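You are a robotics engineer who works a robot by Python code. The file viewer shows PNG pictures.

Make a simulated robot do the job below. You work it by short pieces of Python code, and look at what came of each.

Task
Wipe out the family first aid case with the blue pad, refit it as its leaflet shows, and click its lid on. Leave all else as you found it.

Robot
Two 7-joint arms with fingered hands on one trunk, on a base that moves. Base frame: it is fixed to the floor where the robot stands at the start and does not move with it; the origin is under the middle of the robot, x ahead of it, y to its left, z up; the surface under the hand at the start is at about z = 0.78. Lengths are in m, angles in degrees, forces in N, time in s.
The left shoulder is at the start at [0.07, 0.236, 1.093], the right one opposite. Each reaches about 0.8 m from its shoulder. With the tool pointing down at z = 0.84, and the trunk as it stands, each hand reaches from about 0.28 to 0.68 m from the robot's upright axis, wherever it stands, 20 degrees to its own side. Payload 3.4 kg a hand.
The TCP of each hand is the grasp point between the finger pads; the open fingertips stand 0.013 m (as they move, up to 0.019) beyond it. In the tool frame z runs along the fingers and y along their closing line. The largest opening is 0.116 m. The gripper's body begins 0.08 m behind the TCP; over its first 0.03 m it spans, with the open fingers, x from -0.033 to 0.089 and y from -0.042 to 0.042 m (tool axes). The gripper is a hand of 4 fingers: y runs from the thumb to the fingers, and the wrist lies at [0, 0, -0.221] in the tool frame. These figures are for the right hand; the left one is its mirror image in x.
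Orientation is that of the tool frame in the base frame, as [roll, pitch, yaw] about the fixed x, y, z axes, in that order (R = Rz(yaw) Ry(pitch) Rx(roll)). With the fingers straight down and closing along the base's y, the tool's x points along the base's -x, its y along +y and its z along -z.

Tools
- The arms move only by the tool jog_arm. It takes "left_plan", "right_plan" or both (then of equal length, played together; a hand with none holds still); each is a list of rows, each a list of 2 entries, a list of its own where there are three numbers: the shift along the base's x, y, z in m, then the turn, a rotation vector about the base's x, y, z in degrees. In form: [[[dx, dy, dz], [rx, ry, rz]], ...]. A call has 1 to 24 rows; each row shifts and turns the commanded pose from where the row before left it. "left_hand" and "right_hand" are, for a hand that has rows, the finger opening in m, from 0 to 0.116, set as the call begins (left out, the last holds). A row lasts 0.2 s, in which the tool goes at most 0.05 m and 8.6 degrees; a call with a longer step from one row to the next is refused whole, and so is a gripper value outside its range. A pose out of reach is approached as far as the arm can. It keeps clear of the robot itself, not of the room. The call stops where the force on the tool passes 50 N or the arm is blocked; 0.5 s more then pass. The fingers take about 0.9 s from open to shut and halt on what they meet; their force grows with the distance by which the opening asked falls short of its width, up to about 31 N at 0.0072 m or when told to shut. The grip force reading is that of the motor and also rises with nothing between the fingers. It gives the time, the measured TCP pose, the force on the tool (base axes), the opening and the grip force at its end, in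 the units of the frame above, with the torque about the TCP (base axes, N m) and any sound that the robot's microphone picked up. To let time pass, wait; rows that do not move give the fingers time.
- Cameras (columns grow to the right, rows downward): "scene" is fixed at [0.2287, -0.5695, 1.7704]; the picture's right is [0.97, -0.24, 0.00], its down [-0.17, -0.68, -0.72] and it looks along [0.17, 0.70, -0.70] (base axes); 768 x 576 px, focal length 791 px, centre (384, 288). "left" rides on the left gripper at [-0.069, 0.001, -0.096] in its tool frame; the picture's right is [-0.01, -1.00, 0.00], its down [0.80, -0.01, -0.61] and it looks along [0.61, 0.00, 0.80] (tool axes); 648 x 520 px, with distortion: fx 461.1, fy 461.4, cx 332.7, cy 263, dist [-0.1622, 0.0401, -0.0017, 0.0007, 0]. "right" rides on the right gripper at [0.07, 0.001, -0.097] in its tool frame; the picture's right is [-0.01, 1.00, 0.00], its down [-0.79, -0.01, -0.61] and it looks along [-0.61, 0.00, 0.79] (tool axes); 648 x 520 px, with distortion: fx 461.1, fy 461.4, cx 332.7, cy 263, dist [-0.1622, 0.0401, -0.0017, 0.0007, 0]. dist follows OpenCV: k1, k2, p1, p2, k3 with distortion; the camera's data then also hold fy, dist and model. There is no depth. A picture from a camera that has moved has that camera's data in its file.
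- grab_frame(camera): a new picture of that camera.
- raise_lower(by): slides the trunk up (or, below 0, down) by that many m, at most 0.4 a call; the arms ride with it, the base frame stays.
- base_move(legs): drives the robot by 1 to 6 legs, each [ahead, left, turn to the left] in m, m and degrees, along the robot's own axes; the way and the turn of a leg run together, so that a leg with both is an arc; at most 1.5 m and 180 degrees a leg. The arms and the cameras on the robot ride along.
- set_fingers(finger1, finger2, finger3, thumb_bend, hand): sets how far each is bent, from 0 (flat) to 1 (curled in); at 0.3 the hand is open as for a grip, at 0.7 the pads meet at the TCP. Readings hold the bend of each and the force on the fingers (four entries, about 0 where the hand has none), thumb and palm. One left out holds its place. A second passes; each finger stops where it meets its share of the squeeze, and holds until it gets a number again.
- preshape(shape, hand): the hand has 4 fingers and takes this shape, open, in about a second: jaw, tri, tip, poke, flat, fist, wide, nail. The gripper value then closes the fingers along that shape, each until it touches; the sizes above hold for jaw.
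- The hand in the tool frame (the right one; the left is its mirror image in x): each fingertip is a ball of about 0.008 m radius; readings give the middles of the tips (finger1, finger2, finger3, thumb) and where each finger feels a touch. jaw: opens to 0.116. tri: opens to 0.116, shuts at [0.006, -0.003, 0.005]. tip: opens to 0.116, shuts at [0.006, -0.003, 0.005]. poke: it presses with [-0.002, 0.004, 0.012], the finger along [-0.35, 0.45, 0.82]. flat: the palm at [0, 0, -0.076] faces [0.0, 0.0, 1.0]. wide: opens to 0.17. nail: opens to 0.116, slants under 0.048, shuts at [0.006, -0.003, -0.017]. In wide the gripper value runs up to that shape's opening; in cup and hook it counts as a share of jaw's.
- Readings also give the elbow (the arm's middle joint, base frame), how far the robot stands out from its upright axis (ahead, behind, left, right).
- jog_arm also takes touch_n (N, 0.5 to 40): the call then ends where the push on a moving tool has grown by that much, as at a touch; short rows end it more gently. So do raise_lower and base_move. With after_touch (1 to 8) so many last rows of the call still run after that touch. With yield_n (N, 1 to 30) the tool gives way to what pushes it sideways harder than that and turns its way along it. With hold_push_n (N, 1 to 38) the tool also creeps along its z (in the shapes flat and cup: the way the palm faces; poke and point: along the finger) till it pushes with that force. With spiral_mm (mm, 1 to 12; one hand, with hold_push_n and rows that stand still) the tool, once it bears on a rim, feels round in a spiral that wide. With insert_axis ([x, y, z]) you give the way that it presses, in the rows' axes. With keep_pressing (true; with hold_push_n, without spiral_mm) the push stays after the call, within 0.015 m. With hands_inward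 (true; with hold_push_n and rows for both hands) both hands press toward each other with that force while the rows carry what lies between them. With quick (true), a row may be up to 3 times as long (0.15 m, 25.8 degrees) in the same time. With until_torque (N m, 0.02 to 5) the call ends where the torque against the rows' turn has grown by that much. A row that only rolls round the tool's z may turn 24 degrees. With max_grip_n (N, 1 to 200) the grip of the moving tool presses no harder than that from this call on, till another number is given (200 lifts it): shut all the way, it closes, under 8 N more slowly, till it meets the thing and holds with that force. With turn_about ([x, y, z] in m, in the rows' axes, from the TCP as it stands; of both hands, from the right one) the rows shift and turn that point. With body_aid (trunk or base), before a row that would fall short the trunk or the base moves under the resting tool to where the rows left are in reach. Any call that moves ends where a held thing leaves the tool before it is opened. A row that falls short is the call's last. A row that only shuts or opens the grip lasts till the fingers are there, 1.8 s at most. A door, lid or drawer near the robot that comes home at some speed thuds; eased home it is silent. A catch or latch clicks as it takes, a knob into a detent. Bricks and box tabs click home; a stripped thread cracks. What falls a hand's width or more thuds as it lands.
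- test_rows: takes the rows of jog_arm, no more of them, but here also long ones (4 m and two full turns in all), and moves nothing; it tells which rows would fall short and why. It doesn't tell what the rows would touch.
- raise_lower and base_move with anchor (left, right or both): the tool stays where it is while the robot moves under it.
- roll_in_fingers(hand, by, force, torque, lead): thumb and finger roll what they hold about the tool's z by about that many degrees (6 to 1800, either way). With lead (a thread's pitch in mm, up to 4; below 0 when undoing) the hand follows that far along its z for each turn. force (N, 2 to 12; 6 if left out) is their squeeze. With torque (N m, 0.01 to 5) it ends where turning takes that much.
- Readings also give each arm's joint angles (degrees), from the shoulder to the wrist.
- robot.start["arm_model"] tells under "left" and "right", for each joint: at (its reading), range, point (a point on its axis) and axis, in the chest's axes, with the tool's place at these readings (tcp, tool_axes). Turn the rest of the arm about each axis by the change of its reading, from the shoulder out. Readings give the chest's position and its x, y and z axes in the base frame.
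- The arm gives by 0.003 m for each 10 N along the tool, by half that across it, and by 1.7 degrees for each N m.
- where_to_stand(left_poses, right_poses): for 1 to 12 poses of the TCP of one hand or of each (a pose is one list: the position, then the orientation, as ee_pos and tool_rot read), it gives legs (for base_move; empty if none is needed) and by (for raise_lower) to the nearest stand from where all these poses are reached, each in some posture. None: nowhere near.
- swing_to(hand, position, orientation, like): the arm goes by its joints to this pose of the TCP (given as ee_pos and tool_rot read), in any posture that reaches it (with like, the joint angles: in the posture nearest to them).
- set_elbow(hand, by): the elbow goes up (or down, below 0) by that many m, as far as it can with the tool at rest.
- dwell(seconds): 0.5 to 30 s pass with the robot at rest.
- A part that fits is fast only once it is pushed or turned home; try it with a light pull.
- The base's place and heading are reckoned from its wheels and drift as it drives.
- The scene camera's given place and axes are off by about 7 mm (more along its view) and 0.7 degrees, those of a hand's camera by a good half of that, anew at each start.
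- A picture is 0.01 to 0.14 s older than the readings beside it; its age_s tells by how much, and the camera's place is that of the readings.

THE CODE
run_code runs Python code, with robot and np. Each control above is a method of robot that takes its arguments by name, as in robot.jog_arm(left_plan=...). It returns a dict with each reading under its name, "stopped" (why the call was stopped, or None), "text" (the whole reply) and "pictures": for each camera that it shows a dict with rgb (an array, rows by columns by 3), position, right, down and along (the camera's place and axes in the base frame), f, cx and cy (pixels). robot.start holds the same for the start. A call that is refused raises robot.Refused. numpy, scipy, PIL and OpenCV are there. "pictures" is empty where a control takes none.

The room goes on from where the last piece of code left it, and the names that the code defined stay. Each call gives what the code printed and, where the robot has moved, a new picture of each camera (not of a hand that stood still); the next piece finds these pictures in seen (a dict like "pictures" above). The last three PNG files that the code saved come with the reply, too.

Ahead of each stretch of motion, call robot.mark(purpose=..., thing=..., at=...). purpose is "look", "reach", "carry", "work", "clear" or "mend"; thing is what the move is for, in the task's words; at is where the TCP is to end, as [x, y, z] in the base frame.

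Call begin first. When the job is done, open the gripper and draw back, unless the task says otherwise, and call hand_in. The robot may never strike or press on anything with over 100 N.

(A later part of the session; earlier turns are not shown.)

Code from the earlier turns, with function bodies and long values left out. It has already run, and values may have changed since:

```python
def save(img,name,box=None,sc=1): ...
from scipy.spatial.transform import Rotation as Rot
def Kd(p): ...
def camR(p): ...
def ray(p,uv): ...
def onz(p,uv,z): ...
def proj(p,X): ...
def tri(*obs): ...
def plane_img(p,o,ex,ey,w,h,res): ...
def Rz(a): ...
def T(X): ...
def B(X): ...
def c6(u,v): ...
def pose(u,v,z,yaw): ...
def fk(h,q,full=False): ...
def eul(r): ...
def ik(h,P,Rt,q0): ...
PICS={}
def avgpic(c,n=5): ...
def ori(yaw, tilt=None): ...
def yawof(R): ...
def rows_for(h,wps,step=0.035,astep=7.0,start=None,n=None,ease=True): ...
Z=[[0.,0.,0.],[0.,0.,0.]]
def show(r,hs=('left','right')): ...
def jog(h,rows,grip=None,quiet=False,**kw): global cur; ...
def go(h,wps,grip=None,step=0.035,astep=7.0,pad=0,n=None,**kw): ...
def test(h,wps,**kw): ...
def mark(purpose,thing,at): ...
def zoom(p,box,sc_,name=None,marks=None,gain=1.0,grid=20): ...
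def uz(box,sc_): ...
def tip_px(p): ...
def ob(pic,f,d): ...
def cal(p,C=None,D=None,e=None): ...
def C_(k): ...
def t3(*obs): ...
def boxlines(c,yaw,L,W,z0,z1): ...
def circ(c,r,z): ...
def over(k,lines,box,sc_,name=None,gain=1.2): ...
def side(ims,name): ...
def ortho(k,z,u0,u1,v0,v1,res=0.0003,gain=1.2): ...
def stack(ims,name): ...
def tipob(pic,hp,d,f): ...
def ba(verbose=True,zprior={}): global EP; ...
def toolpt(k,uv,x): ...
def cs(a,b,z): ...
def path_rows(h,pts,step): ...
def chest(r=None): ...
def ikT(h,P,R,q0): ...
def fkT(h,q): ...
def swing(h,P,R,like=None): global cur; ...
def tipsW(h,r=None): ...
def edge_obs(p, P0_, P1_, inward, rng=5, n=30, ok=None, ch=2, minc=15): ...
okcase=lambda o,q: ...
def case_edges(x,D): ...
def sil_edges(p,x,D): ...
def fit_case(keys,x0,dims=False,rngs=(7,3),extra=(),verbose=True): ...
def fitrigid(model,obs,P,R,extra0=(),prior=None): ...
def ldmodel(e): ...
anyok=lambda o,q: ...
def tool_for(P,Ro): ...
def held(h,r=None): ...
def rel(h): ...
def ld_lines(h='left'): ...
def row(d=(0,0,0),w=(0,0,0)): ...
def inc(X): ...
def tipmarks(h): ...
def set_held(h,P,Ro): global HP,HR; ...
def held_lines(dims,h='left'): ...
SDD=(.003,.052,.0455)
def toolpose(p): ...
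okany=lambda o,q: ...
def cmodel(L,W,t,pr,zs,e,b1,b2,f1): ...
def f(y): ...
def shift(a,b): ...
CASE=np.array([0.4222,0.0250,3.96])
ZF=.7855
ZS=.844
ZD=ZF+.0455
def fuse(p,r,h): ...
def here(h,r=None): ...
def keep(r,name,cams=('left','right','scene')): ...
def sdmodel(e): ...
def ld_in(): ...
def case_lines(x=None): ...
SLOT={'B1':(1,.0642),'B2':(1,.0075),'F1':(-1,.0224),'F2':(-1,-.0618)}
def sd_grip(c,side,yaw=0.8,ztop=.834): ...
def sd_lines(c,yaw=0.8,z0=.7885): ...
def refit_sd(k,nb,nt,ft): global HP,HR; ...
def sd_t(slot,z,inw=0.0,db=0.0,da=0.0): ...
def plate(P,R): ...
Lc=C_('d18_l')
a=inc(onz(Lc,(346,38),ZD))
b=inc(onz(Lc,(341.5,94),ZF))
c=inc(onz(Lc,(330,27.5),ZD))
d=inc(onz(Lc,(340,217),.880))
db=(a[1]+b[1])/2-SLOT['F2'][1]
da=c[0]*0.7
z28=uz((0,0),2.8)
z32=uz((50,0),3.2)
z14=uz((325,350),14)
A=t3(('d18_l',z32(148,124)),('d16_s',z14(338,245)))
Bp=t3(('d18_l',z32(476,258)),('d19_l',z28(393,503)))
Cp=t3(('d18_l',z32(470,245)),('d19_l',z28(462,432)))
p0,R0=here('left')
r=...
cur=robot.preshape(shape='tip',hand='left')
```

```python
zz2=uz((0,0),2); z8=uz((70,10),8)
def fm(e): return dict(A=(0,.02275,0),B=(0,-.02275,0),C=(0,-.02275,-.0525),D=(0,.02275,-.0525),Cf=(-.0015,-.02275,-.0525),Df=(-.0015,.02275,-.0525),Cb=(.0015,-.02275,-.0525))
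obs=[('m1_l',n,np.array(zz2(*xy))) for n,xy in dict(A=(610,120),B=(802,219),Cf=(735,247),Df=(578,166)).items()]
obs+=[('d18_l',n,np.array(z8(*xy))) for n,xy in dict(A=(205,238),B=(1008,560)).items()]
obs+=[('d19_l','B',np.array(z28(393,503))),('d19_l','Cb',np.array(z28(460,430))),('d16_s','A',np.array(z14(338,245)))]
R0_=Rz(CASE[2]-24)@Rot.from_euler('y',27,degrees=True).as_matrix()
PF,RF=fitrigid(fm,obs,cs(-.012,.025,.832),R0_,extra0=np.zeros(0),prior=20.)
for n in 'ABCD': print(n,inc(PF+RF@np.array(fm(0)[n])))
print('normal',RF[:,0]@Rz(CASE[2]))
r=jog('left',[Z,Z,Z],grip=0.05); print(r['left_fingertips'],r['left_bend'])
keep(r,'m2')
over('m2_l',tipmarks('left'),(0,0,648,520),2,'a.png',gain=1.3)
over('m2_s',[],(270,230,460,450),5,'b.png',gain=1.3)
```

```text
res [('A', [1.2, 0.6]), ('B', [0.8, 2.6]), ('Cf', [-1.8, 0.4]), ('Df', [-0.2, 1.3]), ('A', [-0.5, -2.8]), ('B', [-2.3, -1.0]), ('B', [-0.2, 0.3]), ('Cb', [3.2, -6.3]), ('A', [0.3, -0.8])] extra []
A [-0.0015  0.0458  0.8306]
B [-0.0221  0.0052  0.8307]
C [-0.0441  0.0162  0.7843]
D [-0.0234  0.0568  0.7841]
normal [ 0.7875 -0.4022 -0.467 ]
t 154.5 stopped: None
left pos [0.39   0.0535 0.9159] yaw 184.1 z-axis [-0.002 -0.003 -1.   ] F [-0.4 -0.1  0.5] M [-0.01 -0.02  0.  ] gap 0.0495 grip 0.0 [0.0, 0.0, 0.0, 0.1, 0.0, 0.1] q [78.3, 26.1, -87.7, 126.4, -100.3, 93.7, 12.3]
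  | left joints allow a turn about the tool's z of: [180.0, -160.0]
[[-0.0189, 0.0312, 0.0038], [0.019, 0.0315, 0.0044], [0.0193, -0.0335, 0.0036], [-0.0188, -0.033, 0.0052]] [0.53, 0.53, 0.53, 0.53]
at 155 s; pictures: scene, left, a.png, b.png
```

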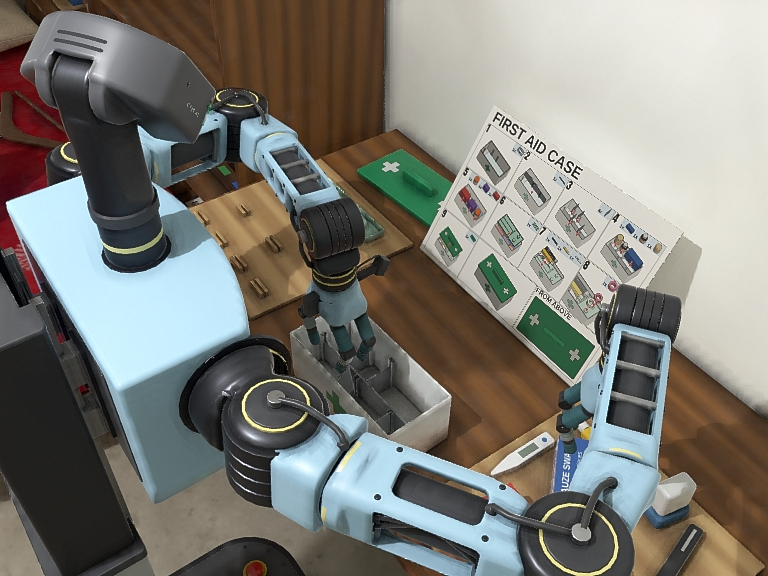

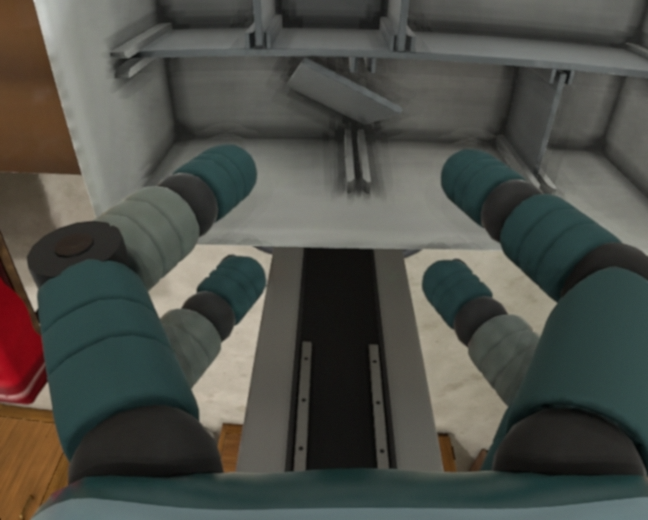

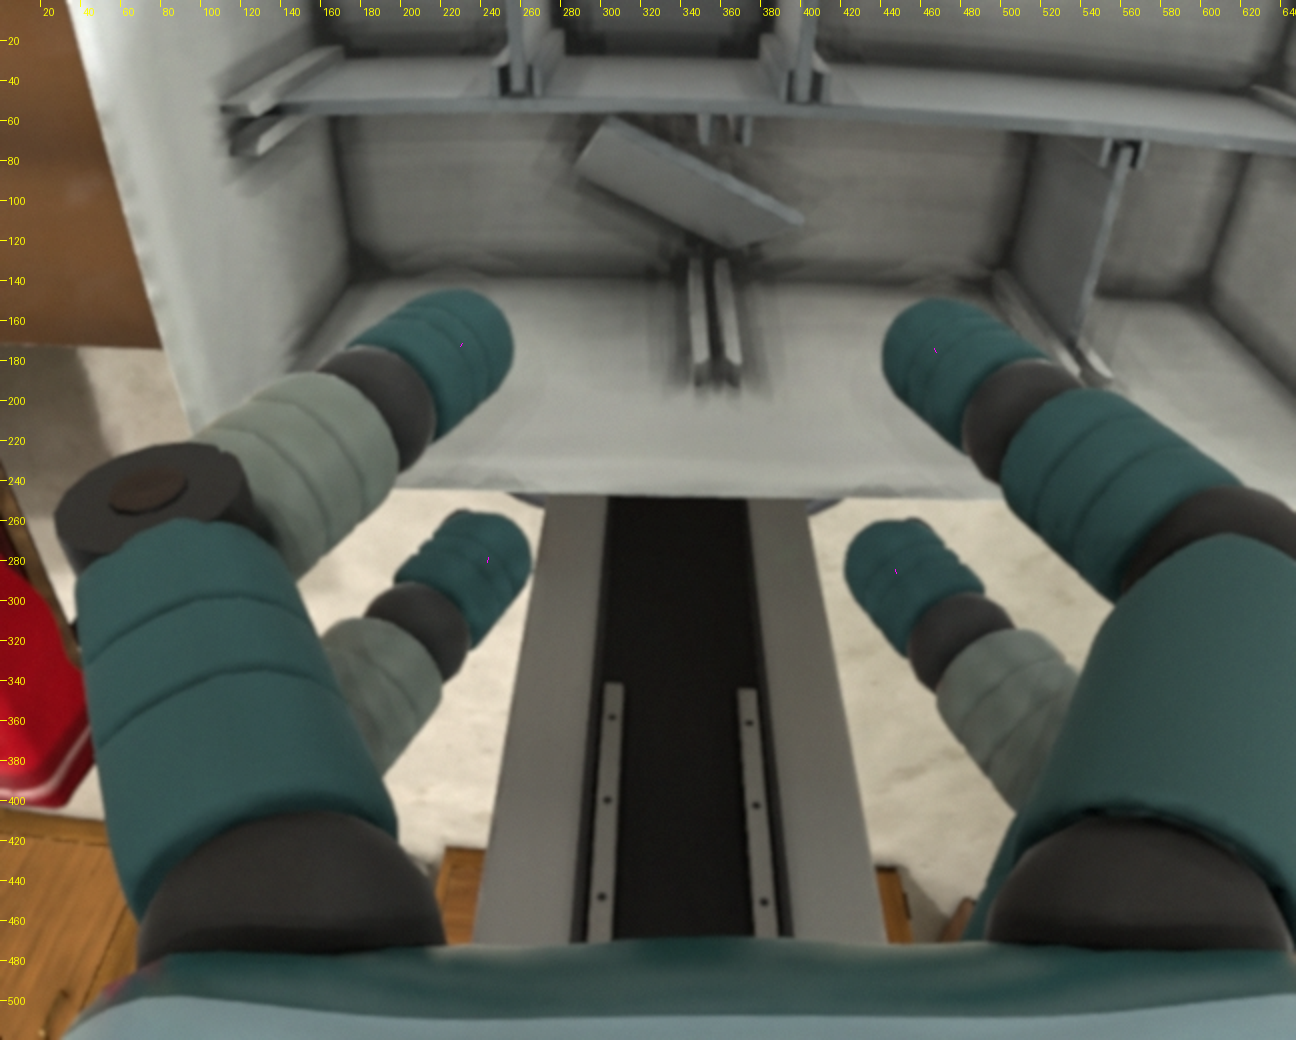

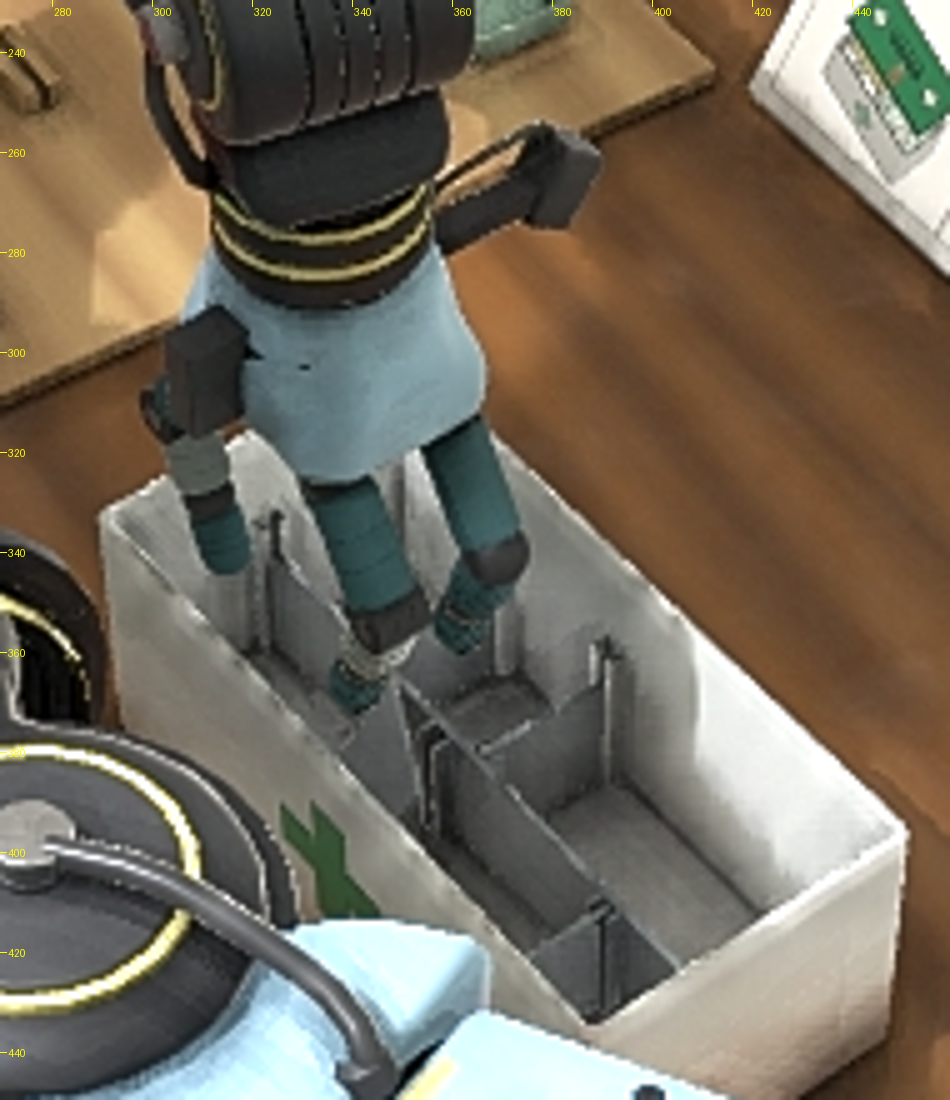

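```python
for k,hub,dj,tip in [('m1_l',(63,248),(108,190),(114,170)),('m2_l',(74,245),(188,198),(230,172)),('d16_l',(119,233),(241,195),(283,171)),('d18_l',(161,226),(285,196),(323,172))]:
    print(k,PICS[k]['tips'][0],'hub',toolpt(k,hub,-.0305),'dj',toolpt(k,dj,-.019),'tip',toolpt(k,tip,-.019))
print('hub outer',toolpt('m2_l',(27,258),-.028),toolpt('m2_l',(123,250),-.028),'base',toolpt('m2_l',(146,470),-.019))
print('mid link edges',toolpt('m2_l',(128,191),-.019),toolpt('m2_l',(183,253),-.019),'distal',toolpt('m2_l',(198,156),-.019),toolpt('m2_l',(236,205),-.019))
```

```text
m1_l [-0.0186  0.0645  0.0052] hub [-0.0305  0.0498 -0.047 ] dj [-0.019   0.0617 -0.0059] tip [-0.019   0.0648  0.0056]
m2_l [-0.0189  0.0312  0.0038] hub [-0.0305  0.0481 -0.0461] dj [-0.019   0.0391 -0.0099] tip [-0.019   0.0313  0.0041]
d16_l [-0.0189  0.017   0.0052] hub [-0.0305  0.0412 -0.0423] dj [-0.019   0.0262 -0.0083] tip [-0.019   0.0171  0.005 ]
d18_l [-0.0191  0.0058  0.0039] hub [-0.0305  0.0342 -0.0399] dj [-0.019   0.0153 -0.0085] tip [-0.019   0.0064  0.0047]
hub outer [-0.028   0.058  -0.0467] [-0.028   0.0405 -0.0439] base [-0.019   0.0274 -0.0794]
mid link edges [-0.019   0.056  -0.0064] [-0.019   0.0343 -0.0324] distal [-0.019   0.0427  0.0143] [-0.019   0.0266 -0.0131]
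at 155 s; pictures: none, as the robot has not moved
```

```python
WK=np.array([.006,.017,.031,.0645])
def finger_pts(w,sx,sy):
    g=lambda v:np.interp(w,WK,v)
    tip=np.array([w,.0045]); dj=np.array([w+g([.0095,.009,.008,-.0025]),g([-.0085,-.0085,-.010,-.008])]); kn=np.array([g([.0385,.0455,.053,.056]),g([-.031,-.033,-.036,-.037])]); ba_=np.array([.0275,-.08])
    out=[]
    for a,b,r0,r1,n in ((tip,dj,.008,.0082,4),(dj,kn,.0088,.0095,7),(kn,ba_,.011,.0105,9)):
        for t in np.linspace(0,1,n): q=a+(b-a)*t; out.append((sx*.019,sy*q[0],q[1],r0+(r1-r0)*t))
    return np.array(out)
def hand_pts(w,h='left',w2=None):
    sg=-1 if h=='left' else 1
    f=[finger_pts(w if (w2 is None or sx>0) else w2,sx,sy) for sx in (1,-1) for sy in (1,-1)]
    body=[(x,y,z,.008) for x in (-.025,0,.025) for y in (-.034,0,.034) for z in (-.086,-.105,-.125)]
    cam=[(sg*x,0,z,r) for x,z,r in ((.072,-.10,.02),(.05,-.115,.012),(-.04,-.09,.014))]
    return np.vstack(f+[np.array(body),np.array(cam)])
def case_boxes(extra=()):
    Wi,Li,t=.0553,.120,.0037; bx=[((Wi,-Li-t,.78),(Wi+t,Li+t,.880)),((-Wi-t,-Li-t,.78),(-Wi,Li+t,.880)),((-Wi,Li,.78),(Wi,Li+t,.880)),((-Wi,-Li-t,.78),(Wi,-Li,.880)),((-.0015,-Li,.78),(.0015,Li,ZD)),((-.5,-.5,.7),(.5,.5,ZF))]
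    for sb in (1,-1): bx.append(((-.005,min(sb*Li,sb*(Li-.006)),.78),(.005,max(sb*Li,sb*(Li-.006)),ZS)))
    for n,(sa,b) in SLOT.items():
        o=lambda a0,a1:(min(sa*a0,sa*a1),max(sa*a0,sa*a1))
        a=o(Wi,Wi-.006); bx.append(((a[0],b-.005,.78),(a[1],b+.005,ZS)))
        a=o(0,.0075); bx.append(((a[0],b-.005,.78),(a[1],b+.005,ZD)))
        if n not in MISSING: a=o(0,Wi); bx.append(((a[0],b-.0015,.78),(a[1],b+.0015,ZD)))
    return np.array(bx+list(extra))
MISSING={'F1'}
def clear(P,R,pts,bx,arg=False):
    X=P+pts[:,:3]@R.T; d=np.maximum(bx[None,:,0]-X[:,None],X[:,None]-bx[None,:,1])
    D=np.linalg.norm(np.maximum(d,0),axis=2)+np.minimum(d.max(2),0)-pts[:,3:4]
    if arg: i=np.unravel_index(D.argmin(),D.shape); return round(D.min(),4),pts[i[0]].round(3),bx[i[1]].round(3).tolist()
    return D.min()
PFc=inc(PF); RFc=Rz(CASE[2]).T@RF; nrm=RFc[:,0]
bx=case_boxes()
from scipy.optimize import differential_evolution
def pose_from(x,sx):
    R=Rz(x[0])@Rot.from_euler('xy',x[1:3],degrees=True).as_matrix()@ori(180)
    q=PFc+RFc@np.array([0,x[3],-x[4]]); return q-R@np.array([sx*.019,0,.0045]),R
def cost(x,sx,det=False):
    P,R=pose_from(x,sx); c=abs(R[:,1]@nrm); w=.0095/max(c,.2)
    cl=min(clear(P,R,hand_pts(w+.003),bx),clear(P,R,hand_pts(w),bx))
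    # both contact points must lie on the plate
    pen=0
    for sy in (1,-1):
        l=RFc.T@(P+R@np.array([sx*.019,sy*w,.0045])-PFc); pen+=max(0,abs(l[1])-.0215)+max(0,l[2]+.002)
    if det: return np.degrees(np.arccos(c)),w,cl,pen
    return np.degrees(np.arccos(c))+8000*max(0,.001-cl)+8000*pen
for sx in (1,-1):
    rs=differential_evolution(cost,[(-90,90),(-60,60),(-60,60),(-.022,.022),(.002,.025)],args=(sx,),seed=1,maxiter=120,popsize=18,tol=1e-4,polish=False)
    P,R=pose_from(rs.x,sx); print(sx,rs.x.round(4),cost(rs.x,sx,True),'P',P,'z',R[:,2],'y',R[:,1]); print(clear(P,R,hand_pts(cost(rs.x,sx,True)[1]+.003),bx,True))
```

```text
1 [ 11.6651  25.     -24.5631  -0.0077   0.0022] (np.float64(36.67982388662039), np.float64(0.011845592694038877), np.float64(0.001000470049659051), 0) P [-0.0006  0.0204  0.8404] z [ 0.2835  0.4901 -0.8243] y [-0.3553  0.8521  0.3844]
(np.float64(0.001), array([ 0.019,  0.04 , -0.044,  0.011]), [[-0.059, -0.124, 0.78], [-0.055, 0.124, 0.88]])
-1 [65.3567 21.517   7.6806  0.0214  0.0031] (np.float64(6.550793539148788), np.float64(0.009562432076996738), np.float64(-0.005016311849653406), 0) P [-0.0095  0.0279  0.8345] z [-0.3852  0.0399 -0.922 ] y [-0.8251  0.4325  0.3635]
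(np.float64(-0.005), array([ 0.019, -0.019, -0.004,  0.008]), [[-0.002, -0.12, 0.78], [0.002, 0.12, 0.831]])
at 155 s; pictures: none, as the robot has not moved
```

```python
import time
HALF=np.array([.0015,.02275,.02625])
def sdf_box(X,lo,hi):
    d=np.maximum(lo-X,X-hi); out=np.maximum(d,0); n_out=np.linalg.norm(out,axis=-1); sg=np.sign(X-(lo+hi)/2)
    mx=d.max(-1); nin=(d==mx[...,None])*sg
    n=np.where((n_out>0)[...,None],out*sg/np.maximum(n_out,1e-12)[...,None],nin)
    return np.where(n_out>0,n_out,mx),n
PP=np.array([(x,y,z) for x in(-1,1) for y in(-1,1) for z in(-1,1)])*HALF
PP=np.vstack([PP,np.array([(0,y,z) for y in(-1,1) for z in(-.5,0,.5,.75,.88)])*HALF])
EBOX=np.array([((-.5,-.5,.7),(.5,.5,ZF)),((-.1,-.2,.7),(-.0553,.2,.88)),((-.0015,-.2,.7),(.0015,.2,ZD)),((-.0075,.0179,.7),(0,.0269,ZD)),((-.06,.0179,.7),(-.0493,.0269,ZS))])
EP_=np.array([(a,b,z) for a,zs in((-.0075,(.79,.80,.81,.82,.826,ZD)),(-.0493,(.79,.81,.83,ZS))) for b in(.0179,.0269) for z in zs])
def simulate(S,seed=0,dt=2.5e-4,Tc=1.0,Tl=.4):
    rs=np.random.RandomState(seed); N=len(S); m=.009; I=m/3*np.array([HALF[1]**2+HALF[2]**2,HALF[0]**2+HALF[2]**2,HALF[0]**2+HALF[1]**2])*3
    R=np.tile(RFc,(N,1,1)); X=np.tile(PFc+RFc@[0,0,-.02625]+[-.0013,0,.0021],(N,1)); V=np.zeros((N,3)); Wv=np.zeros((N,3))
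    muf=rs.uniform(.8,1.5,N); mue=rs.uniform(.35,.9,N); err=rs.normal(0,.0007,(N,3))
    RH=np.array([Rz(s_[0])@Rot.from_euler('xy',s_[1:3],degrees=True).as_matrix()@ori(180) for s_ in S]); c0=S[:,3:6]+err; c1=S[:,6:9]+err; w0=S[:,9]
    w=w0.copy(); k=4000.; nC=len(PP)*len(EBOX)+len(EP_)+6; Ft=np.zeros((N,nC,3)); fmax=np.zeros(N); fg=np.zeros(N); Sp0=None
    mu=np.c_[np.tile(mue[:,None],(1,nC-6)),np.tile(muf[:,None],(1,6))]
    for it in range(int((Tc+Tl+.1)/dt)):
        t=it*dt-.1
        if t>0: w-=np.where(fg<5,(w0-.006)/Tc*dt,0)
        u=np.clip(t/Tc,0,1); c=c0+(c1-c0)*u; c[:,2]+=max(0,t-Tc)/Tl*.02
        loc=np.array([[(0,sy*(1.*0+o),z) for sy in(1,-1) for o,z in((0,0),(.0092,-.013),(.019,-.0245))]])+np.c_[np.zeros(N),w,np.zeros(N)][:,None]*np.array([1,1,1,-1,-1,-1])[None,:,None]
        Sp=c[:,None]+np.einsum('nij,nkj->nki',RH,loc); Sv=np.zeros_like(Sp) if Sp0 is None else (Sp-Sp0)/dt; Sp0=Sp
        Q=X[:,None]+np.einsum('nij,kj->nki',R,PP)
        d1,n1=sdf_box(Q[:,:,None],EBOX[:,0],EBOX[:,1]); p1=np.broadcast_to(Q[:,:,None],n1.shape).reshape(N,-1,3); d1=d1.reshape(N,-1); n1=n1.reshape(N,-1,3)
        O=np.concatenate([np.broadcast_to(EP_,(N,)+EP_.shape),Sp],1); l=np.einsum('nji,nkj->nki',R,O-X[:,None])
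        d2,n2=sdf_box(l,-HALF,HALF); n2=-np.einsum('nij,nkj->nki',R,n2); p2=O+n2*d2[...,None]; d2=d2-np.r_[np.zeros(len(EP_)),[.008,.0082,.009]*2]
        d=np.c_[d1,d2]; n=np.concatenate([n1,n2],1); p=np.concatenate([p1,p2],1); rr=p-X[:,None]
        v=V[:,None]+np.cross(Wv[:,None],rr); v[:,-6:]-=Sv; vn=(v*n).sum(-1); act=d<0
        fn=np.where(act,np.maximum(-k*d-2*vn,0),0); vt=v-vn[...,None]*n
        Ft=(Ft-k*.7*vt*dt)*act[...,None]; Ft-=(Ft*n).sum(-1,keepdims=True)*n; ft=np.linalg.norm(Ft,axis=-1); Ft*=np.minimum(1,mu*fn/np.maximum(ft,1e-9))[...,None]
        F=fn[...,None]*n+Ft; fg=fn[:,-6:].sum(1)/2; fmax=np.maximum(fmax,np.linalg.norm(F[:,:-6].sum(1),axis=1)*(t>0))
        V+=(F.sum(1)/m+[0,0,-9.81]-8*V)*dt; tq=np.einsum('nji,nj->ni',R,np.cross(rr,F).sum(1)); Wv+=(np.einsum('nij,nj->ni',R,tq/I)-(8+12*fg[:,None])*Wv)*dt
        X+=V*dt; R=Rot.from_rotvec(Wv*dt).as_matrix()@R
    l=np.einsum('nji,nj->ni',R,c-X); mis=np.degrees(np.arccos(np.abs((R[:,:,0]*RH[:,:,1]).sum(1)).clip(0,1)))
    return dict(l=l,mis=mis,fmax=fmax,fg=fg,X=X,R=R,ok=(fg>2)&(np.abs(l[:,0])<.004)&(np.abs(l[:,1])<.022)&(l[:,2]<.025))
def clear_strategy(s_):
    R=Rz(s_[0])@Rot.from_euler('xy',s_[1:3],degrees=True).as_matrix()@ori(180); cl=[]
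    for u in (0,.5,1):
        c=np.array(s_[3:6])*(1-u)+np.array(s_[6:9])*u; cl.append(clear(c-R@np.array([.019,0,.0045]),R,hand_pts(s_[9]*(1-u)+.008*u),bx))
    # open fingers must start clear of the plate
    hp=hand_pts(s_[9]); P=np.array(s_[3:6])-R@np.array([.019,0,.0045]); cp_=min((sdf_box((P+[0,0,dz]+hp[:,:3]@R.T-PFc)@RFc+[0,0,.02625],-HALF,HALF)[0]-hp[:,3]).min() for dz in(0,.004,.008,.012))
    return min(cl),cp_
rs=np.random.RandomState(0); cand=[]
t0=time.time()
while len(cand)<60 and time.time()-t0<40:
    a0=rs.uniform(-.021,-.012); b0=rs.uniform(.015,.034); z0=rs.uniform(.822,.829)
    s_=[rs.uniform(-5,20),rs.uniform(-5,25),rs.uniform(-30,-15),a0,b0,z0,a0-rs.uniform(0,.010),b0+rs.uniform(-.003,.012),z0+rs.uniform(0,.005),rs.uniform(.018,.038)]
    c=clear_strategy(s_)
    if c[0]>.0012 and c[1]>.0012: cand.append(s_)
cand=np.array(cand); print(len(cand),time.time()-t0)
t0=time.time(); res=simulate(cand,Tc=.6,Tl=.25); print(time.time()-t0)
for i in np.argsort(res['fmax']): print(cand[i].round(4),res['ok'][i],res['mis'][i].round(),res['fmax'][i].round(1),(res['l'][i]*1e3).round())
```

```text
60 33.91451144218445
17.977214336395264
[  1.2971  -4.9881 -16.3805  -0.0167   0.0231   0.829   -0.0259   0.0308   0.8314   0.0292] False 7.0 1.1 [-0. -1. 25.]
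[ -3.0696   0.021  -16.9995  -0.0157   0.0221   0.8272  -0.0249   0.0258   0.83     0.0318] True 8.0 1.7 [ 0.  3. 18.]
[  0.4668   9.3931 -18.8807  -0.0175   0.0213   0.8288  -0.023    0.0186   0.8307   0.0329] True 18.0 2.0 [-0. -6. 22.]
[  0.7778  14.649  -22.5275  -0.0192   0.0208   0.8274  -0.0195   0.0206   0.8318   0.0295] True 12.0 2.2 [-0. -3. 24.]
[ -0.4453   7.5882 -19.3849  -0.0161   0.0163   0.8263  -0.0221   0.0196   0.8287   0.0308] True 19.0 2.3 [ 0. -5. 20.]
[  1.2106   2.3808 -21.8576  -0.0169   0.0297   0.8274  -0.019    0.0275   0.8289   0.0359] True 2.0 2.3 [ 0.  6. 19.]
[  6.9807  -0.588  -20.4235  -0.0183   0.0231   0.8282  -0.0186   0.028    0.829    0.0259] True 6.0 2.3 [ 0.  2. 21.]
[  1.9151   3.7707 -19.6205  -0.0131   0.0226   0.8267  -0.021    0.0246   0.8307   0.0361] True 4.0 2.4 [ 0.  3. 20.]
[ -3.3625   5.94   -20.101   -0.0196   0.0217   0.8284  -0.0205   0.0318   0.8316   0.0301] True 45.0 2.5 [ -1. -20.  24.]
[ -3.225    3.9639 -16.1155  -0.0179   0.0164   0.8277  -0.0234   0.0166   0.8327   0.0356] False 42.0 2.5 [ -1. -20.  26.]
[  3.7195  -0.1992 -23.461   -0.0153   0.0299   0.827   -0.0178   0.0319   0.8314   0.0352] True 12.0 2.6 [ 0.  3. 23.]
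[ -2.5887  20.9041 -21.5024  -0.0129   0.0161   0.8289  -0.0166   0.0182   0.8327   0.0243] False 18.0 2.6 [ 0. -3. 26.]
[  0.2004   0.1648 -16.3003  -0.0158   0.0194   0.8289  -0.0198   0.0276   0.8336   0.0274] False 55.0 2.6 [ -4. -24.  30.]
[  5.7999   0.9819 -18.4939  -0.0182   0.0207   0.8274  -0.0195   0.018    0.8299   0.0277] True 19.0 2.7 [ 0. -3. 20.]
[ -0.7624  -4.3256 -17.1374  -0.0201   0.0206   0.8284  -0.0254   0.0321   0.8298   0.0289] False 52.0 2.8 [ -3. -22.  25.]
[  9.3629  -3.9425 -15.3062  -0.0181   0.0156   0.827   -0.0206   0.0268   0.8314   0.0258] True 11.0 2.8 [-0. -4. 20.]
[  1.2485   8.2133 -23.3788  -0.0169   0.0152   0.8288  -0.0174   0.026    0.8293   0.0231] False 51.0 2.8 [ -2. -22.  26.]
[  0.9053  -2.0522 -23.1603  -0.0154   0.0229   0.827   -0.0177   0.0227   0.8315   0.0311] True 20.0 2.9 [ 0.  5. 21.]
[ -1.3597   2.6781 -18.0398  -0.0144   0.0165   0.8248  -0.0214   0.0279   0.8268   0.0378] True 9.0 2.9 [ 0.  1. 18.]
[ -1.3755  -1.037  -23.2715  -0.0154   0.0191   0.8283  -0.0179   0.0241   0.8305   0.0367] True 16.0 3.0 [ 0.  5. 21.]
[ -4.4853   6.0294 -19.313   -0.0165   0.016    0.8285  -0.0204   0.0146   0.8318   0.0356] False 47.0 3.0 [ -1. -19.  27.]
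[ -3.5422  11.1389 -21.7104  -0.0159   0.0177   0.8271  -0.0179   0.0259   0.8316   0.0376] True 10.0 3.1 [ 0.  1. 23.]
[  1.4571  -3.4521 -16.6561  -0.0157   0.0255   0.8282  -0.0198   0.0358   0.8297   0.0293] True 11.0 3.1 [ 0.  2. 20.]
[ -3.2857  17.1832 -19.1495  -0.0189   0.0164   0.8276  -0.0222   0.0232   0.8301   0.0376] True 27.0 3.1 [  0. -10.  21.]
[  4.416    6.968  -21.4193  -0.0153   0.0157   0.8277  -0.0187   0.0172   0.8287   0.0324] True 18.0 3.2 [ 0. -2. 22.]
[  2.1116   3.1391 -16.6872  -0.0126   0.0184   0.8268  -0.0221   0.0193   0.8304   0.0339] True 18.0 3.2 [ 0.  0. 21.]
[ -2.6489   3.9172 -17.2762  -0.0157   0.0216   0.8276  -0.0194   0.0235   0.8303   0.0362] True 13.0 3.2 [ 0.  3. 22.]
[ -2.2221   5.3066 -17.4127  -0.0163   0.0167   0.8281  -0.02     0.02     0.8304   0.0335] True 22.0 3.3 [ 0. -3. 22.]
[ -2.131   15.5056 -16.8385  -0.0128   0.0167   0.8289  -0.0175   0.0192   0.8335   0.0335] False 20.0 3.3 [ 0. -2. 25.]
[  6.6855   1.308  -15.159   -0.0178   0.0158   0.8285  -0.02     0.0166   0.8319   0.0326] True 24.0 3.3 [ 0. -7. 21.]
[ -0.6694   9.4576 -23.561   -0.0178   0.0175   0.8271  -0.0182   0.0205   0.8274   0.0347] True 19.0 3.3 [-0. -2. 19.]
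[ -4.1764   4.3059 -22.2685  -0.0129   0.0296   0.8279  -0.0171   0.0301   0.8295   0.0369] True 1.0 3.4 [ 0.  9. 20.]
[ -2.1515  12.6867 -21.2769  -0.013    0.0175   0.8242  -0.0193   0.0175   0.8289   0.0358] True 22.0 3.4 [ 0. -3. 21.]
[  1.8856   0.9323 -17.9066  -0.0162   0.0229   0.8287  -0.0184   0.0344   0.83     0.0334] True 9.0 3.4 [-0.  1. 22.]
[  4.4404   4.379  -19.8577  -0.02     0.0331   0.8271  -0.0216   0.0429   0.8307   0.0369] True 9.0 3.5 [-0. -8. 19.]
[  2.2023   1.9765 -16.988   -0.0159   0.0172   0.8288  -0.0234   0.0216   0.8332   0.0273] False 83.0 3.6 [-42. -26.  34.]
[ -2.5484   2.0598 -17.5174  -0.0161   0.019    0.8285  -0.0209   0.021    0.8317   0.0361] True 21.0 3.7 [ 0. -3. 22.]
[  0.6833   4.1    -19.8048  -0.0132   0.0241   0.8283  -0.0227   0.0338   0.8312   0.0355] True 2.0 3.7 [ 0.  4. 24.]
[  4.5458  -4.1704 -16.1356  -0.0164   0.0158   0.8278  -0.0208   0.0229   0.8305   0.0338] True 17.0 3.7 [-0. -4. 22.]
[ -1.7999   1.596  -15.3901  -0.0172   0.0158   0.8265  -0.0203   0.0178   0.8304   0.0345] True 25.0 3.8 [ 0. -5. 19.]
[  3.696    0.3268 -18.8493  -0.02     0.0217   0.8275  -0.0201   0.0243   0.8306   0.0277] False 45.0 3.9 [ -1. -19.  26.]
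[  2.4264  -0.0155 -21.289   -0.0174   0.0315   0.827   -0.0217   0.0423   0.8308   0.0378] True 30.0 4.0 [-0. 11. 19.]
[  0.0101  -1.1623 -19.6786  -0.014    0.0203   0.8277  -0.0212   0.0218   0.8289   0.0365] True 20.0 4.0 [ 0.  2. 21.]
[  8.1762   1.9105 -16.1384  -0.0184   0.0239   0.829   -0.0215   0.0319   0.8323   0.0299] True 1.0 4.0 [-0.  4. 23.]
[  3.2233  -2.7391 -23.7269  -0.0161   0.0253   0.8282  -0.0172   0.0369   0.831    0.0375] True 1.0 4.1 [-0.  9. 20.]
[  2.4918  -4.9193 -17.6039  -0.0179   0.0186   0.8264  -0.0199   0.0193   0.8285   0.0319] True 23.0 4.2 [ 0.  0. 17.]
[  0.1168   2.8237 -16.5606  -0.0143   0.0214   0.8288  -0.0166   0.0193   0.8306   0.0344] True 24.0 4.5 [ 0.  2. 24.]
[ -2.827    3.0537 -19.4101  -0.0141   0.0308   0.8282  -0.0201   0.0382   0.832    0.0379] True 26.0 4.5 [-0.  9. 19.]
[  1.9067   2.8164 -21.6008  -0.0158   0.0213   0.8278  -0.0206   0.025    0.8286   0.0281] True 7.0 4.5 [ 0.  5. 22.]
[ -4.0953   5.1048 -21.9199  -0.0141   0.0218   0.8233  -0.0188   0.0198   0.8277   0.0367] True 25.0 4.7 [ 0.  4. 20.]
[  2.0885   7.3673 -24.0509  -0.0168   0.0244   0.8273  -0.0177   0.0326   0.8276   0.028 ] True 4.0 4.8 [ 0.  4. 22.]
[ -0.272   -1.5885 -22.386   -0.0188   0.0154   0.8284  -0.0189   0.0254   0.8314   0.0354] False 51.0 5.0 [ -1. -19.  27.]
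[ -0.593    3.3904 -21.2748  -0.018    0.0259   0.8283  -0.0225   0.0296   0.8324   0.0365] True 9.0 5.3 [  0. -10.  21.]
[ -0.1293  -0.0628 -16.0533  -0.0182   0.0182   0.8283  -0.0264   0.0246   0.833    0.0287] True 34.0 5.8 [ -0. -19.  24.]
[  0.9487   1.878  -18.7185  -0.0186   0.0159   0.8254  -0.0208   0.021    0.83     0.0359] True 43.0 6.2 [ -0. -18.  24.]
[  4.2139  -0.9038 -16.6607  -0.0208   0.0198   0.8285  -0.0247   0.0218   0.831    0.034 ] False 41.0 6.7 [ -1. -20.  25.]
[  2.4837  11.4625 -15.6485  -0.0166   0.0154   0.8276  -0.017    0.0138   0.8318   0.0301] True 24.0 7.8 [ 0. -5. 23.]
[  3.4474   0.4335 -16.3972  -0.0169   0.0154   0.8278  -0.0226   0.0244   0.8312   0.0334] True 11.0 8.7 [ 0. -8. 22.]
[ -1.7828   6.7515 -19.7054  -0.0158   0.016    0.827   -0.0168   0.0149   0.8319   0.0314] True 31.0 8.9 [ 0. -3. 22.]
[  5.7747  -3.6236 -18.8945  -0.0135   0.0163   0.8286  -0.0194   0.0157   0.8308   0.0344] False 31.0 11.6 [-0. -7. 27.]
at 155 s; pictures: none, as the robot has not moved
```

```python
ch=np.array([[1,3,-20,-.0155,.0245,.826,-.020,.0275,.8265,.035],[0,3,-20,-.015,.026,.825,-.0195,.028,.826,.036],[2,2,-20,-.0155,.027,.826,-.0185,.031,.826,.036]])
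for s_ in ch:
    R=Rz(s_[0])@Rot.from_euler('xy',s_[1:3],degrees=True).as_matrix()@ori(180)
    print(np.round(clear_strategy(s_),4),clear(s_[6:9]-R@np.array([.019,0,.0045]),R,hand_pts(.008),bx,True),clear(s_[3:6]-R@np.array([.019,0,.0045]),R,hand_pts(s_[9]),bx,True))
res=simulate(np.repeat(ch,25,0),seed=3,Tc=.8,Tl=.25)
for j in range(3):
    sl=slice(25*j,25*j+25); print(res['ok'][sl].mean(),np.percentile(res['mis'][sl],[50,90,100]).round(),np.percentile(res['fmax'][sl],[50,100]).round(1),(np.percentile(res['l'][sl],[0,50,100],axis=0)*1e3).round().tolist())
```

```text
[-0.0008  0.0076] (np.float64(0.0036), array([ 0.019,  0.034, -0.056,  0.011]), [[-0.059, -0.124, 0.78], [-0.055, 0.124, 0.88]]) (np.float64(0.0021), array([-0.019,  0.035,  0.004,  0.008]), [[0.0, 0.063, 0.78], [0.055, 0.066, 0.831]])
[-0.0015  0.008 ] (np.float64(0.0039), array([ 0.019, -0.008,  0.004,  0.008]), [[-0.008, 0.017, 0.78], [0.0, 0.027, 0.831]]) (np.float64(0.0008), array([-0.019,  0.036,  0.004,  0.008]), [[0.0, 0.063, 0.78], [0.055, 0.066, 0.831]])
[-0.0007  0.0074] (np.float64(0.0026), array([ 0.019, -0.008,  0.004,  0.008]), [[-0.008, 0.017, 0.78], [0.0, 0.027, 0.831]]) (np.float64(0.0012), array([-0.019,  0.036,  0.004,  0.008]), [[0.0, 0.063, 0.78], [0.055, 0.066, 0.831]])
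1.0 [ 4.  8. 17.] [4.1 5.1] [[-0.0, -0.0, 19.0], [0.0, 5.0, 21.0], [0.0, 7.0, 25.0]]
0.84 [ 4. 10. 20.] [3.7 4.6] [[-0.0, -1.0, 17.0], [0.0, 4.0, 21.0], [0.0, 8.0, 27.0]]
0.96 [ 5. 12. 15.] [4.2 6. ] [[-0.0, -2.0, 16.0], [0.0, 7.0, 20.0], [0.0, 10.0, 26.0]]
at 155 s; pictures: none, as the robot has not moved
```

```python
RHc=Rz(1)@Rot.from_euler('xy',[1.5,-21],degrees=True).as_matrix()@ori(180)
def pinch_pose(c): 
    P=np.array(c)-RHc@np.array([.019,0,.0045]); return cs(*P),Rz(CASE[2])@RHc
c0=np.array([-.0155,.0245,.8265]); c1=np.array([-.020,.0275,.8268])
for dz in (0,.01,.02,.04): print(dz,clear(c0+[0,0,dz]-RHc@np.array([.019,0,.0045]),RHc,hand_pts(.0355),bx,True))
w=[pinch_pose(c0+[0,0,.05]),pinch_pose(c0+[0,0,.018])]
test('left',w+[pinch_pose(c0)])
r=go('left',w,grip=0.055,step=0.02,astep=6,pad=2,max_grip_n=7)
keep(r,'m3')
def fplate(P,R): return [P+l@R.T for l in boxlines(np.zeros(3),0,.003,.0455,-.0525,0)]
over('m3_l',fplate(PF,RF)+ld_in()+tipmarks('left'),(100,0,600,400),2.6,'a.png',gain=1.5)
print(inc(tipsW('left')))
```

```text
0 (np.float64(0.0022), array([-0.019,  0.036,  0.004,  0.008]), [[0.0, 0.063, 0.78], [0.055, 0.066, 0.831]])
0.01 (np.float64(0.0058), array([ 0.019, -0.036,  0.004,  0.008]), [[-0.002, -0.12, 0.78], [0.002, 0.12, 0.831]])
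0.02 (np.float64(0.0116), array([ 0.019, -0.036,  0.004,  0.008]), [[-0.002, -0.12, 0.78], [0.002, 0.12, 0.831]])
0.04 (np.float64(0.0225), array([ 0.019,  0.048, -0.023,  0.009]), [[-0.059, -0.124, 0.78], [-0.055, 0.124, 0.88]])
5 every row is in reach
left fingertips at the last pose, as now bent (base frame): [[0.378, 0.234, 0.84], [0.346, 0.218, 0.826], [0.375, 0.16, 0.825], [0.408, 0.176, 0.837]]
t 156.6 stopped: None
left pos [0.4203 0.0495 0.8537] yaw 184.7 z-axis [ 0.3537  0.0612 -0.9334] F [ 0.4 -0.3  0.3] M [ 0.02 -0.02  0.02] gap 0.0543 grip 0.0 [0.0, 0.0, 0.0, 0.0, 0.0, 0.1] q [77.3, 19.6, -103.9, 126.8, -129.3, 93.2, 24.0]
  | left joints allow a turn about the tool's z of: [220.0, -180.0]
[[ 0.0182  0.0602  0.8581]
 [-0.0176  0.059   0.8439]
 [-0.016  -0.0101  0.8422]
 [ 0.0202 -0.0097  0.8545]]
at 157 s; pictures: scene, left, a.png
```

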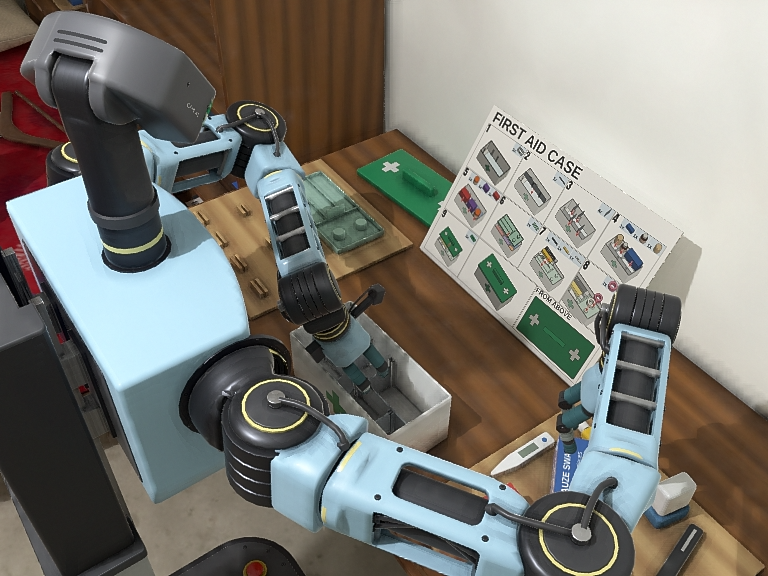

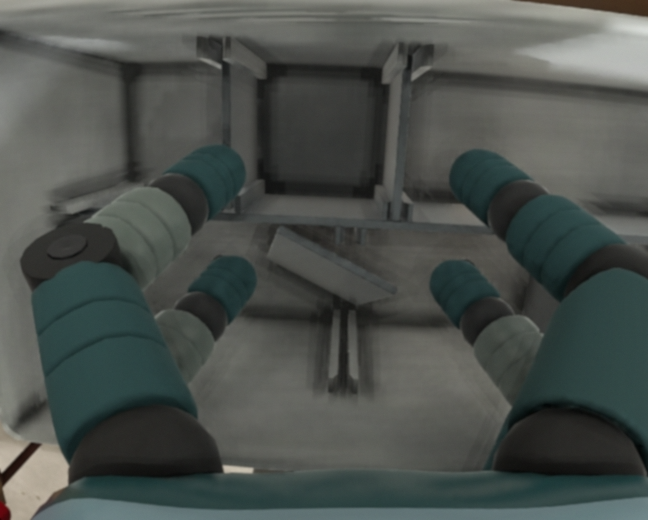

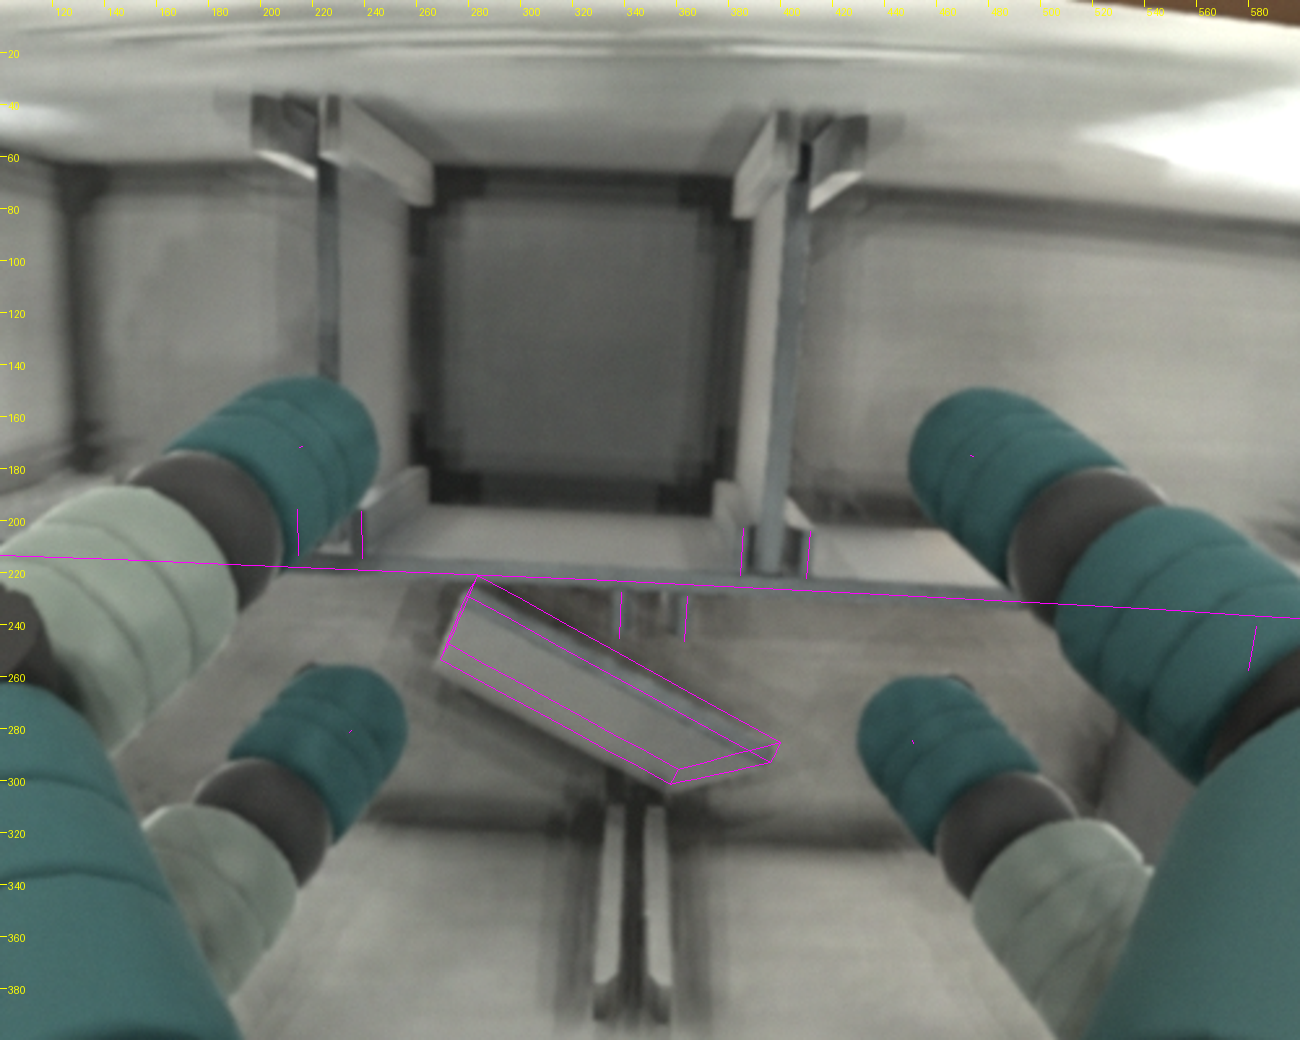

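```python
c0=np.array([-.0162,.025,.8268]); c1=np.array([-.0208,.028,.827])
r=go('left',[pinch_pose(c0)],step=0.009,touch_n=3)
print(inc(tipsW('left')))
if not r['stopped']:
    d=Rz(CASE[2])@(c1-c0)
    r=jog('left',[row(d*.17)]*3,grip=0.028)
    print(inc(tipsW('left')))
keep(r,'m4')
over('m4_l',fplate(PF,RF)+ld_in(),(100,100,600,450),2.8,'a.png',gain=1.6)
```

```text
t 157.8 stopped: None
left pos [0.4196 0.0492 0.8394] yaw 184.8 z-axis [ 0.3584  0.0575 -0.9318] F [-0.5  0.3  0.5] M [-0.05  0.01  0.01] gap 0.0543 grip 0.1 [0.1, 0.0, 0.0, 0.0, 0.0, 0.0] q [76.0, 19.6, -105.9, 125.8, -132.0, 91.7, 24.4]
  | left joints allow a turn about the tool's z of: [220.0, -180.0]
[[ 0.0175  0.06    0.8438]
 [-0.0183  0.0587  0.8294]
 [-0.0165 -0.0104  0.828 ]
 [ 0.0196 -0.0099  0.8405]]
t 159.2 stopped: None
left pos [0.4192 0.0517 0.8392] yaw 184.8 z-axis [ 0.3598  0.0579 -0.9312] F [0.  0.4 1.3] M [0.01 0.01 0.  ] gap 0.0267 grip 0.0 [0.1, 0.0, 0.0, 0.1, 0.0, 0.0] q [76.0, 19.9, -106.1, 126.3, -132.2, 91.8, 24.7]
  | left joints allow a turn about the tool's z of: [220.0, -180.0]
[[ 0.0183  0.0487  0.8422]
 [-0.0176  0.0488  0.8284]
 [-0.0164  0.0046  0.8278]
 [ 0.0194  0.0055  0.8413]]
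at 159 s; pictures: scene, left, a.png
```

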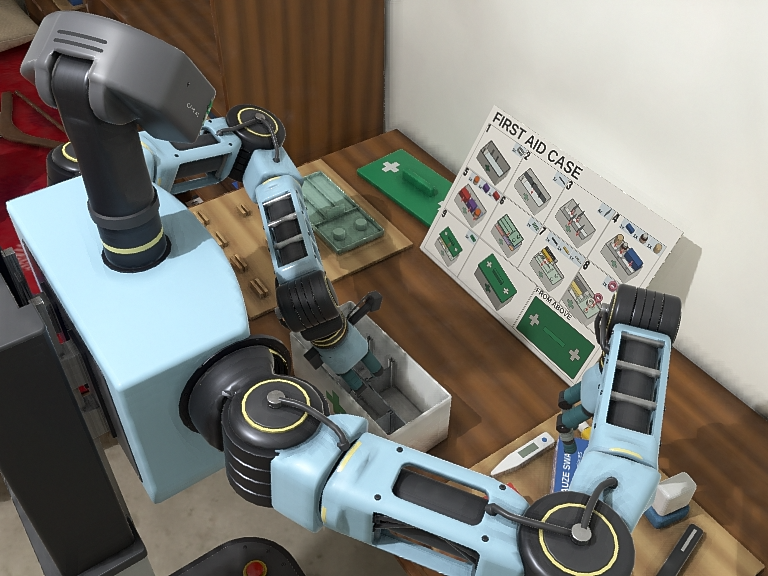

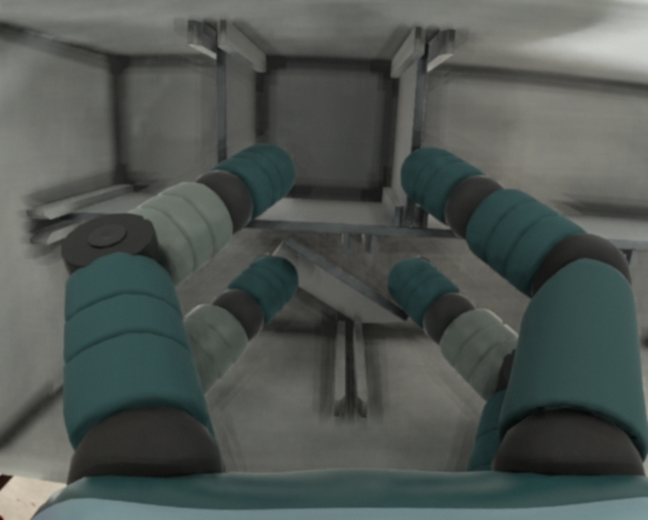

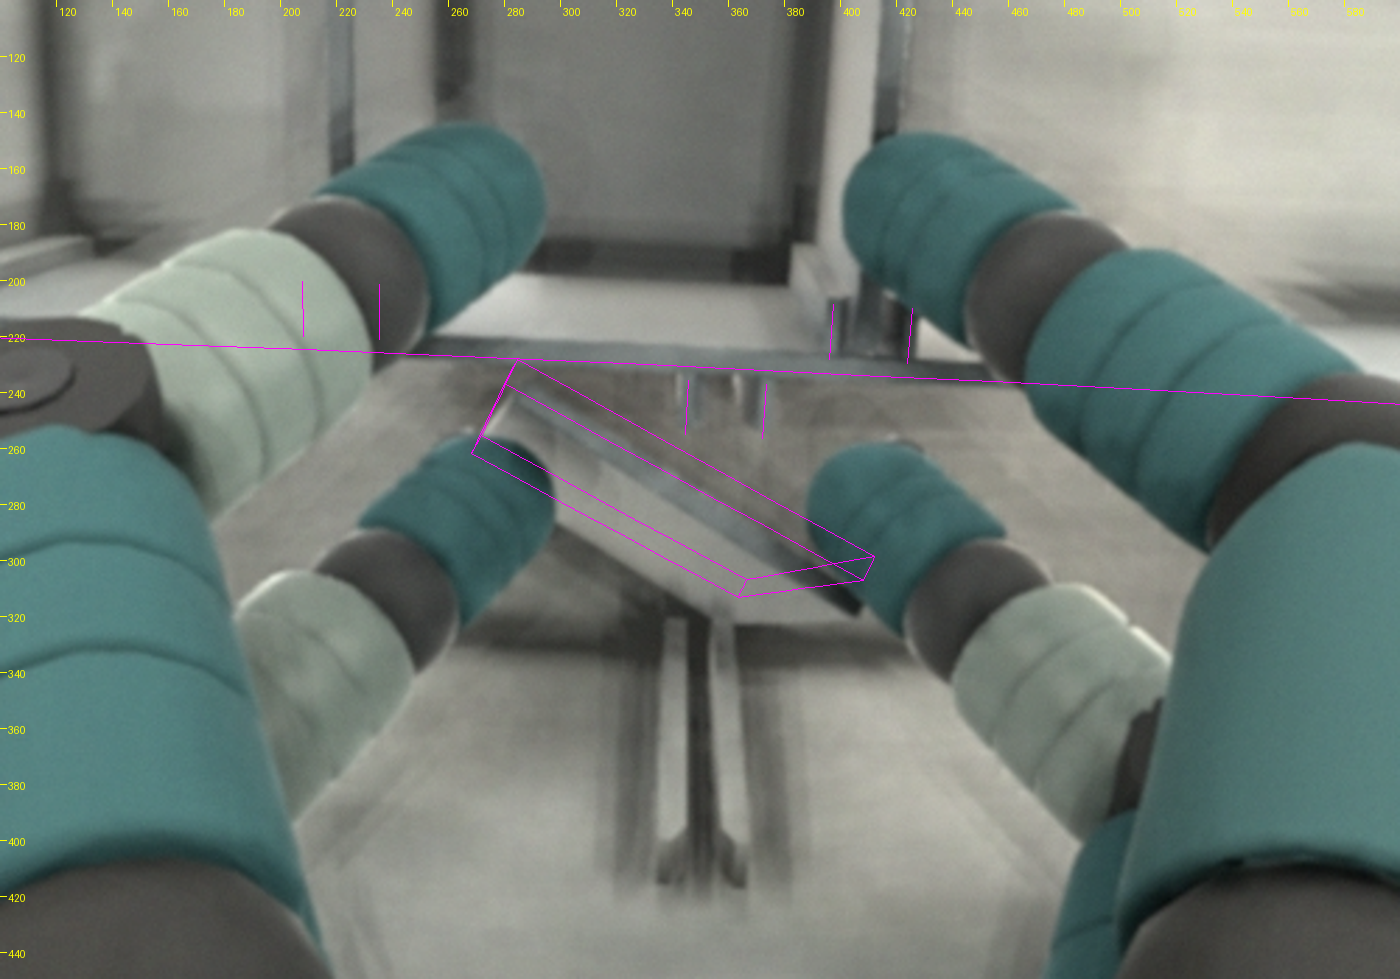

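```python
d=Rz(CASE[2])@np.array([-.0022,.001,-.0005])
r=jog('left',[row(d/3)]*3,grip=0.013)
print(inc(tipsW('left')))
keep(r,'m5')
over('m5_l',ld_in(),(100,100,600,450),2.8,'a.png',gain=1.6)
```

```text
t 160.8 stopped: None
left pos [0.4161 0.0508 0.8376] yaw 184.8 z-axis [ 0.3608  0.0582 -0.9308] F [-0.5 -0.  -0.3] M [0. 0. 0.] gap 0.0132 grip 0.0 [0.0, 0.0, 0.0, 0.0, 0.0, 0.1] q [75.8, 19.8, -106.3, 126.6, -132.5, 92.0, 25.1]
  | left joints allow a turn about the tool's z of: [220.0, -180.0]
[[ 0.0142  0.0412  0.8405]
 [-0.0204  0.0414  0.8266]
 [-0.0201  0.0112  0.8258]
 [ 0.0146  0.0125  0.8402]]
at 161 s; pictures: scene, left, a.png
```

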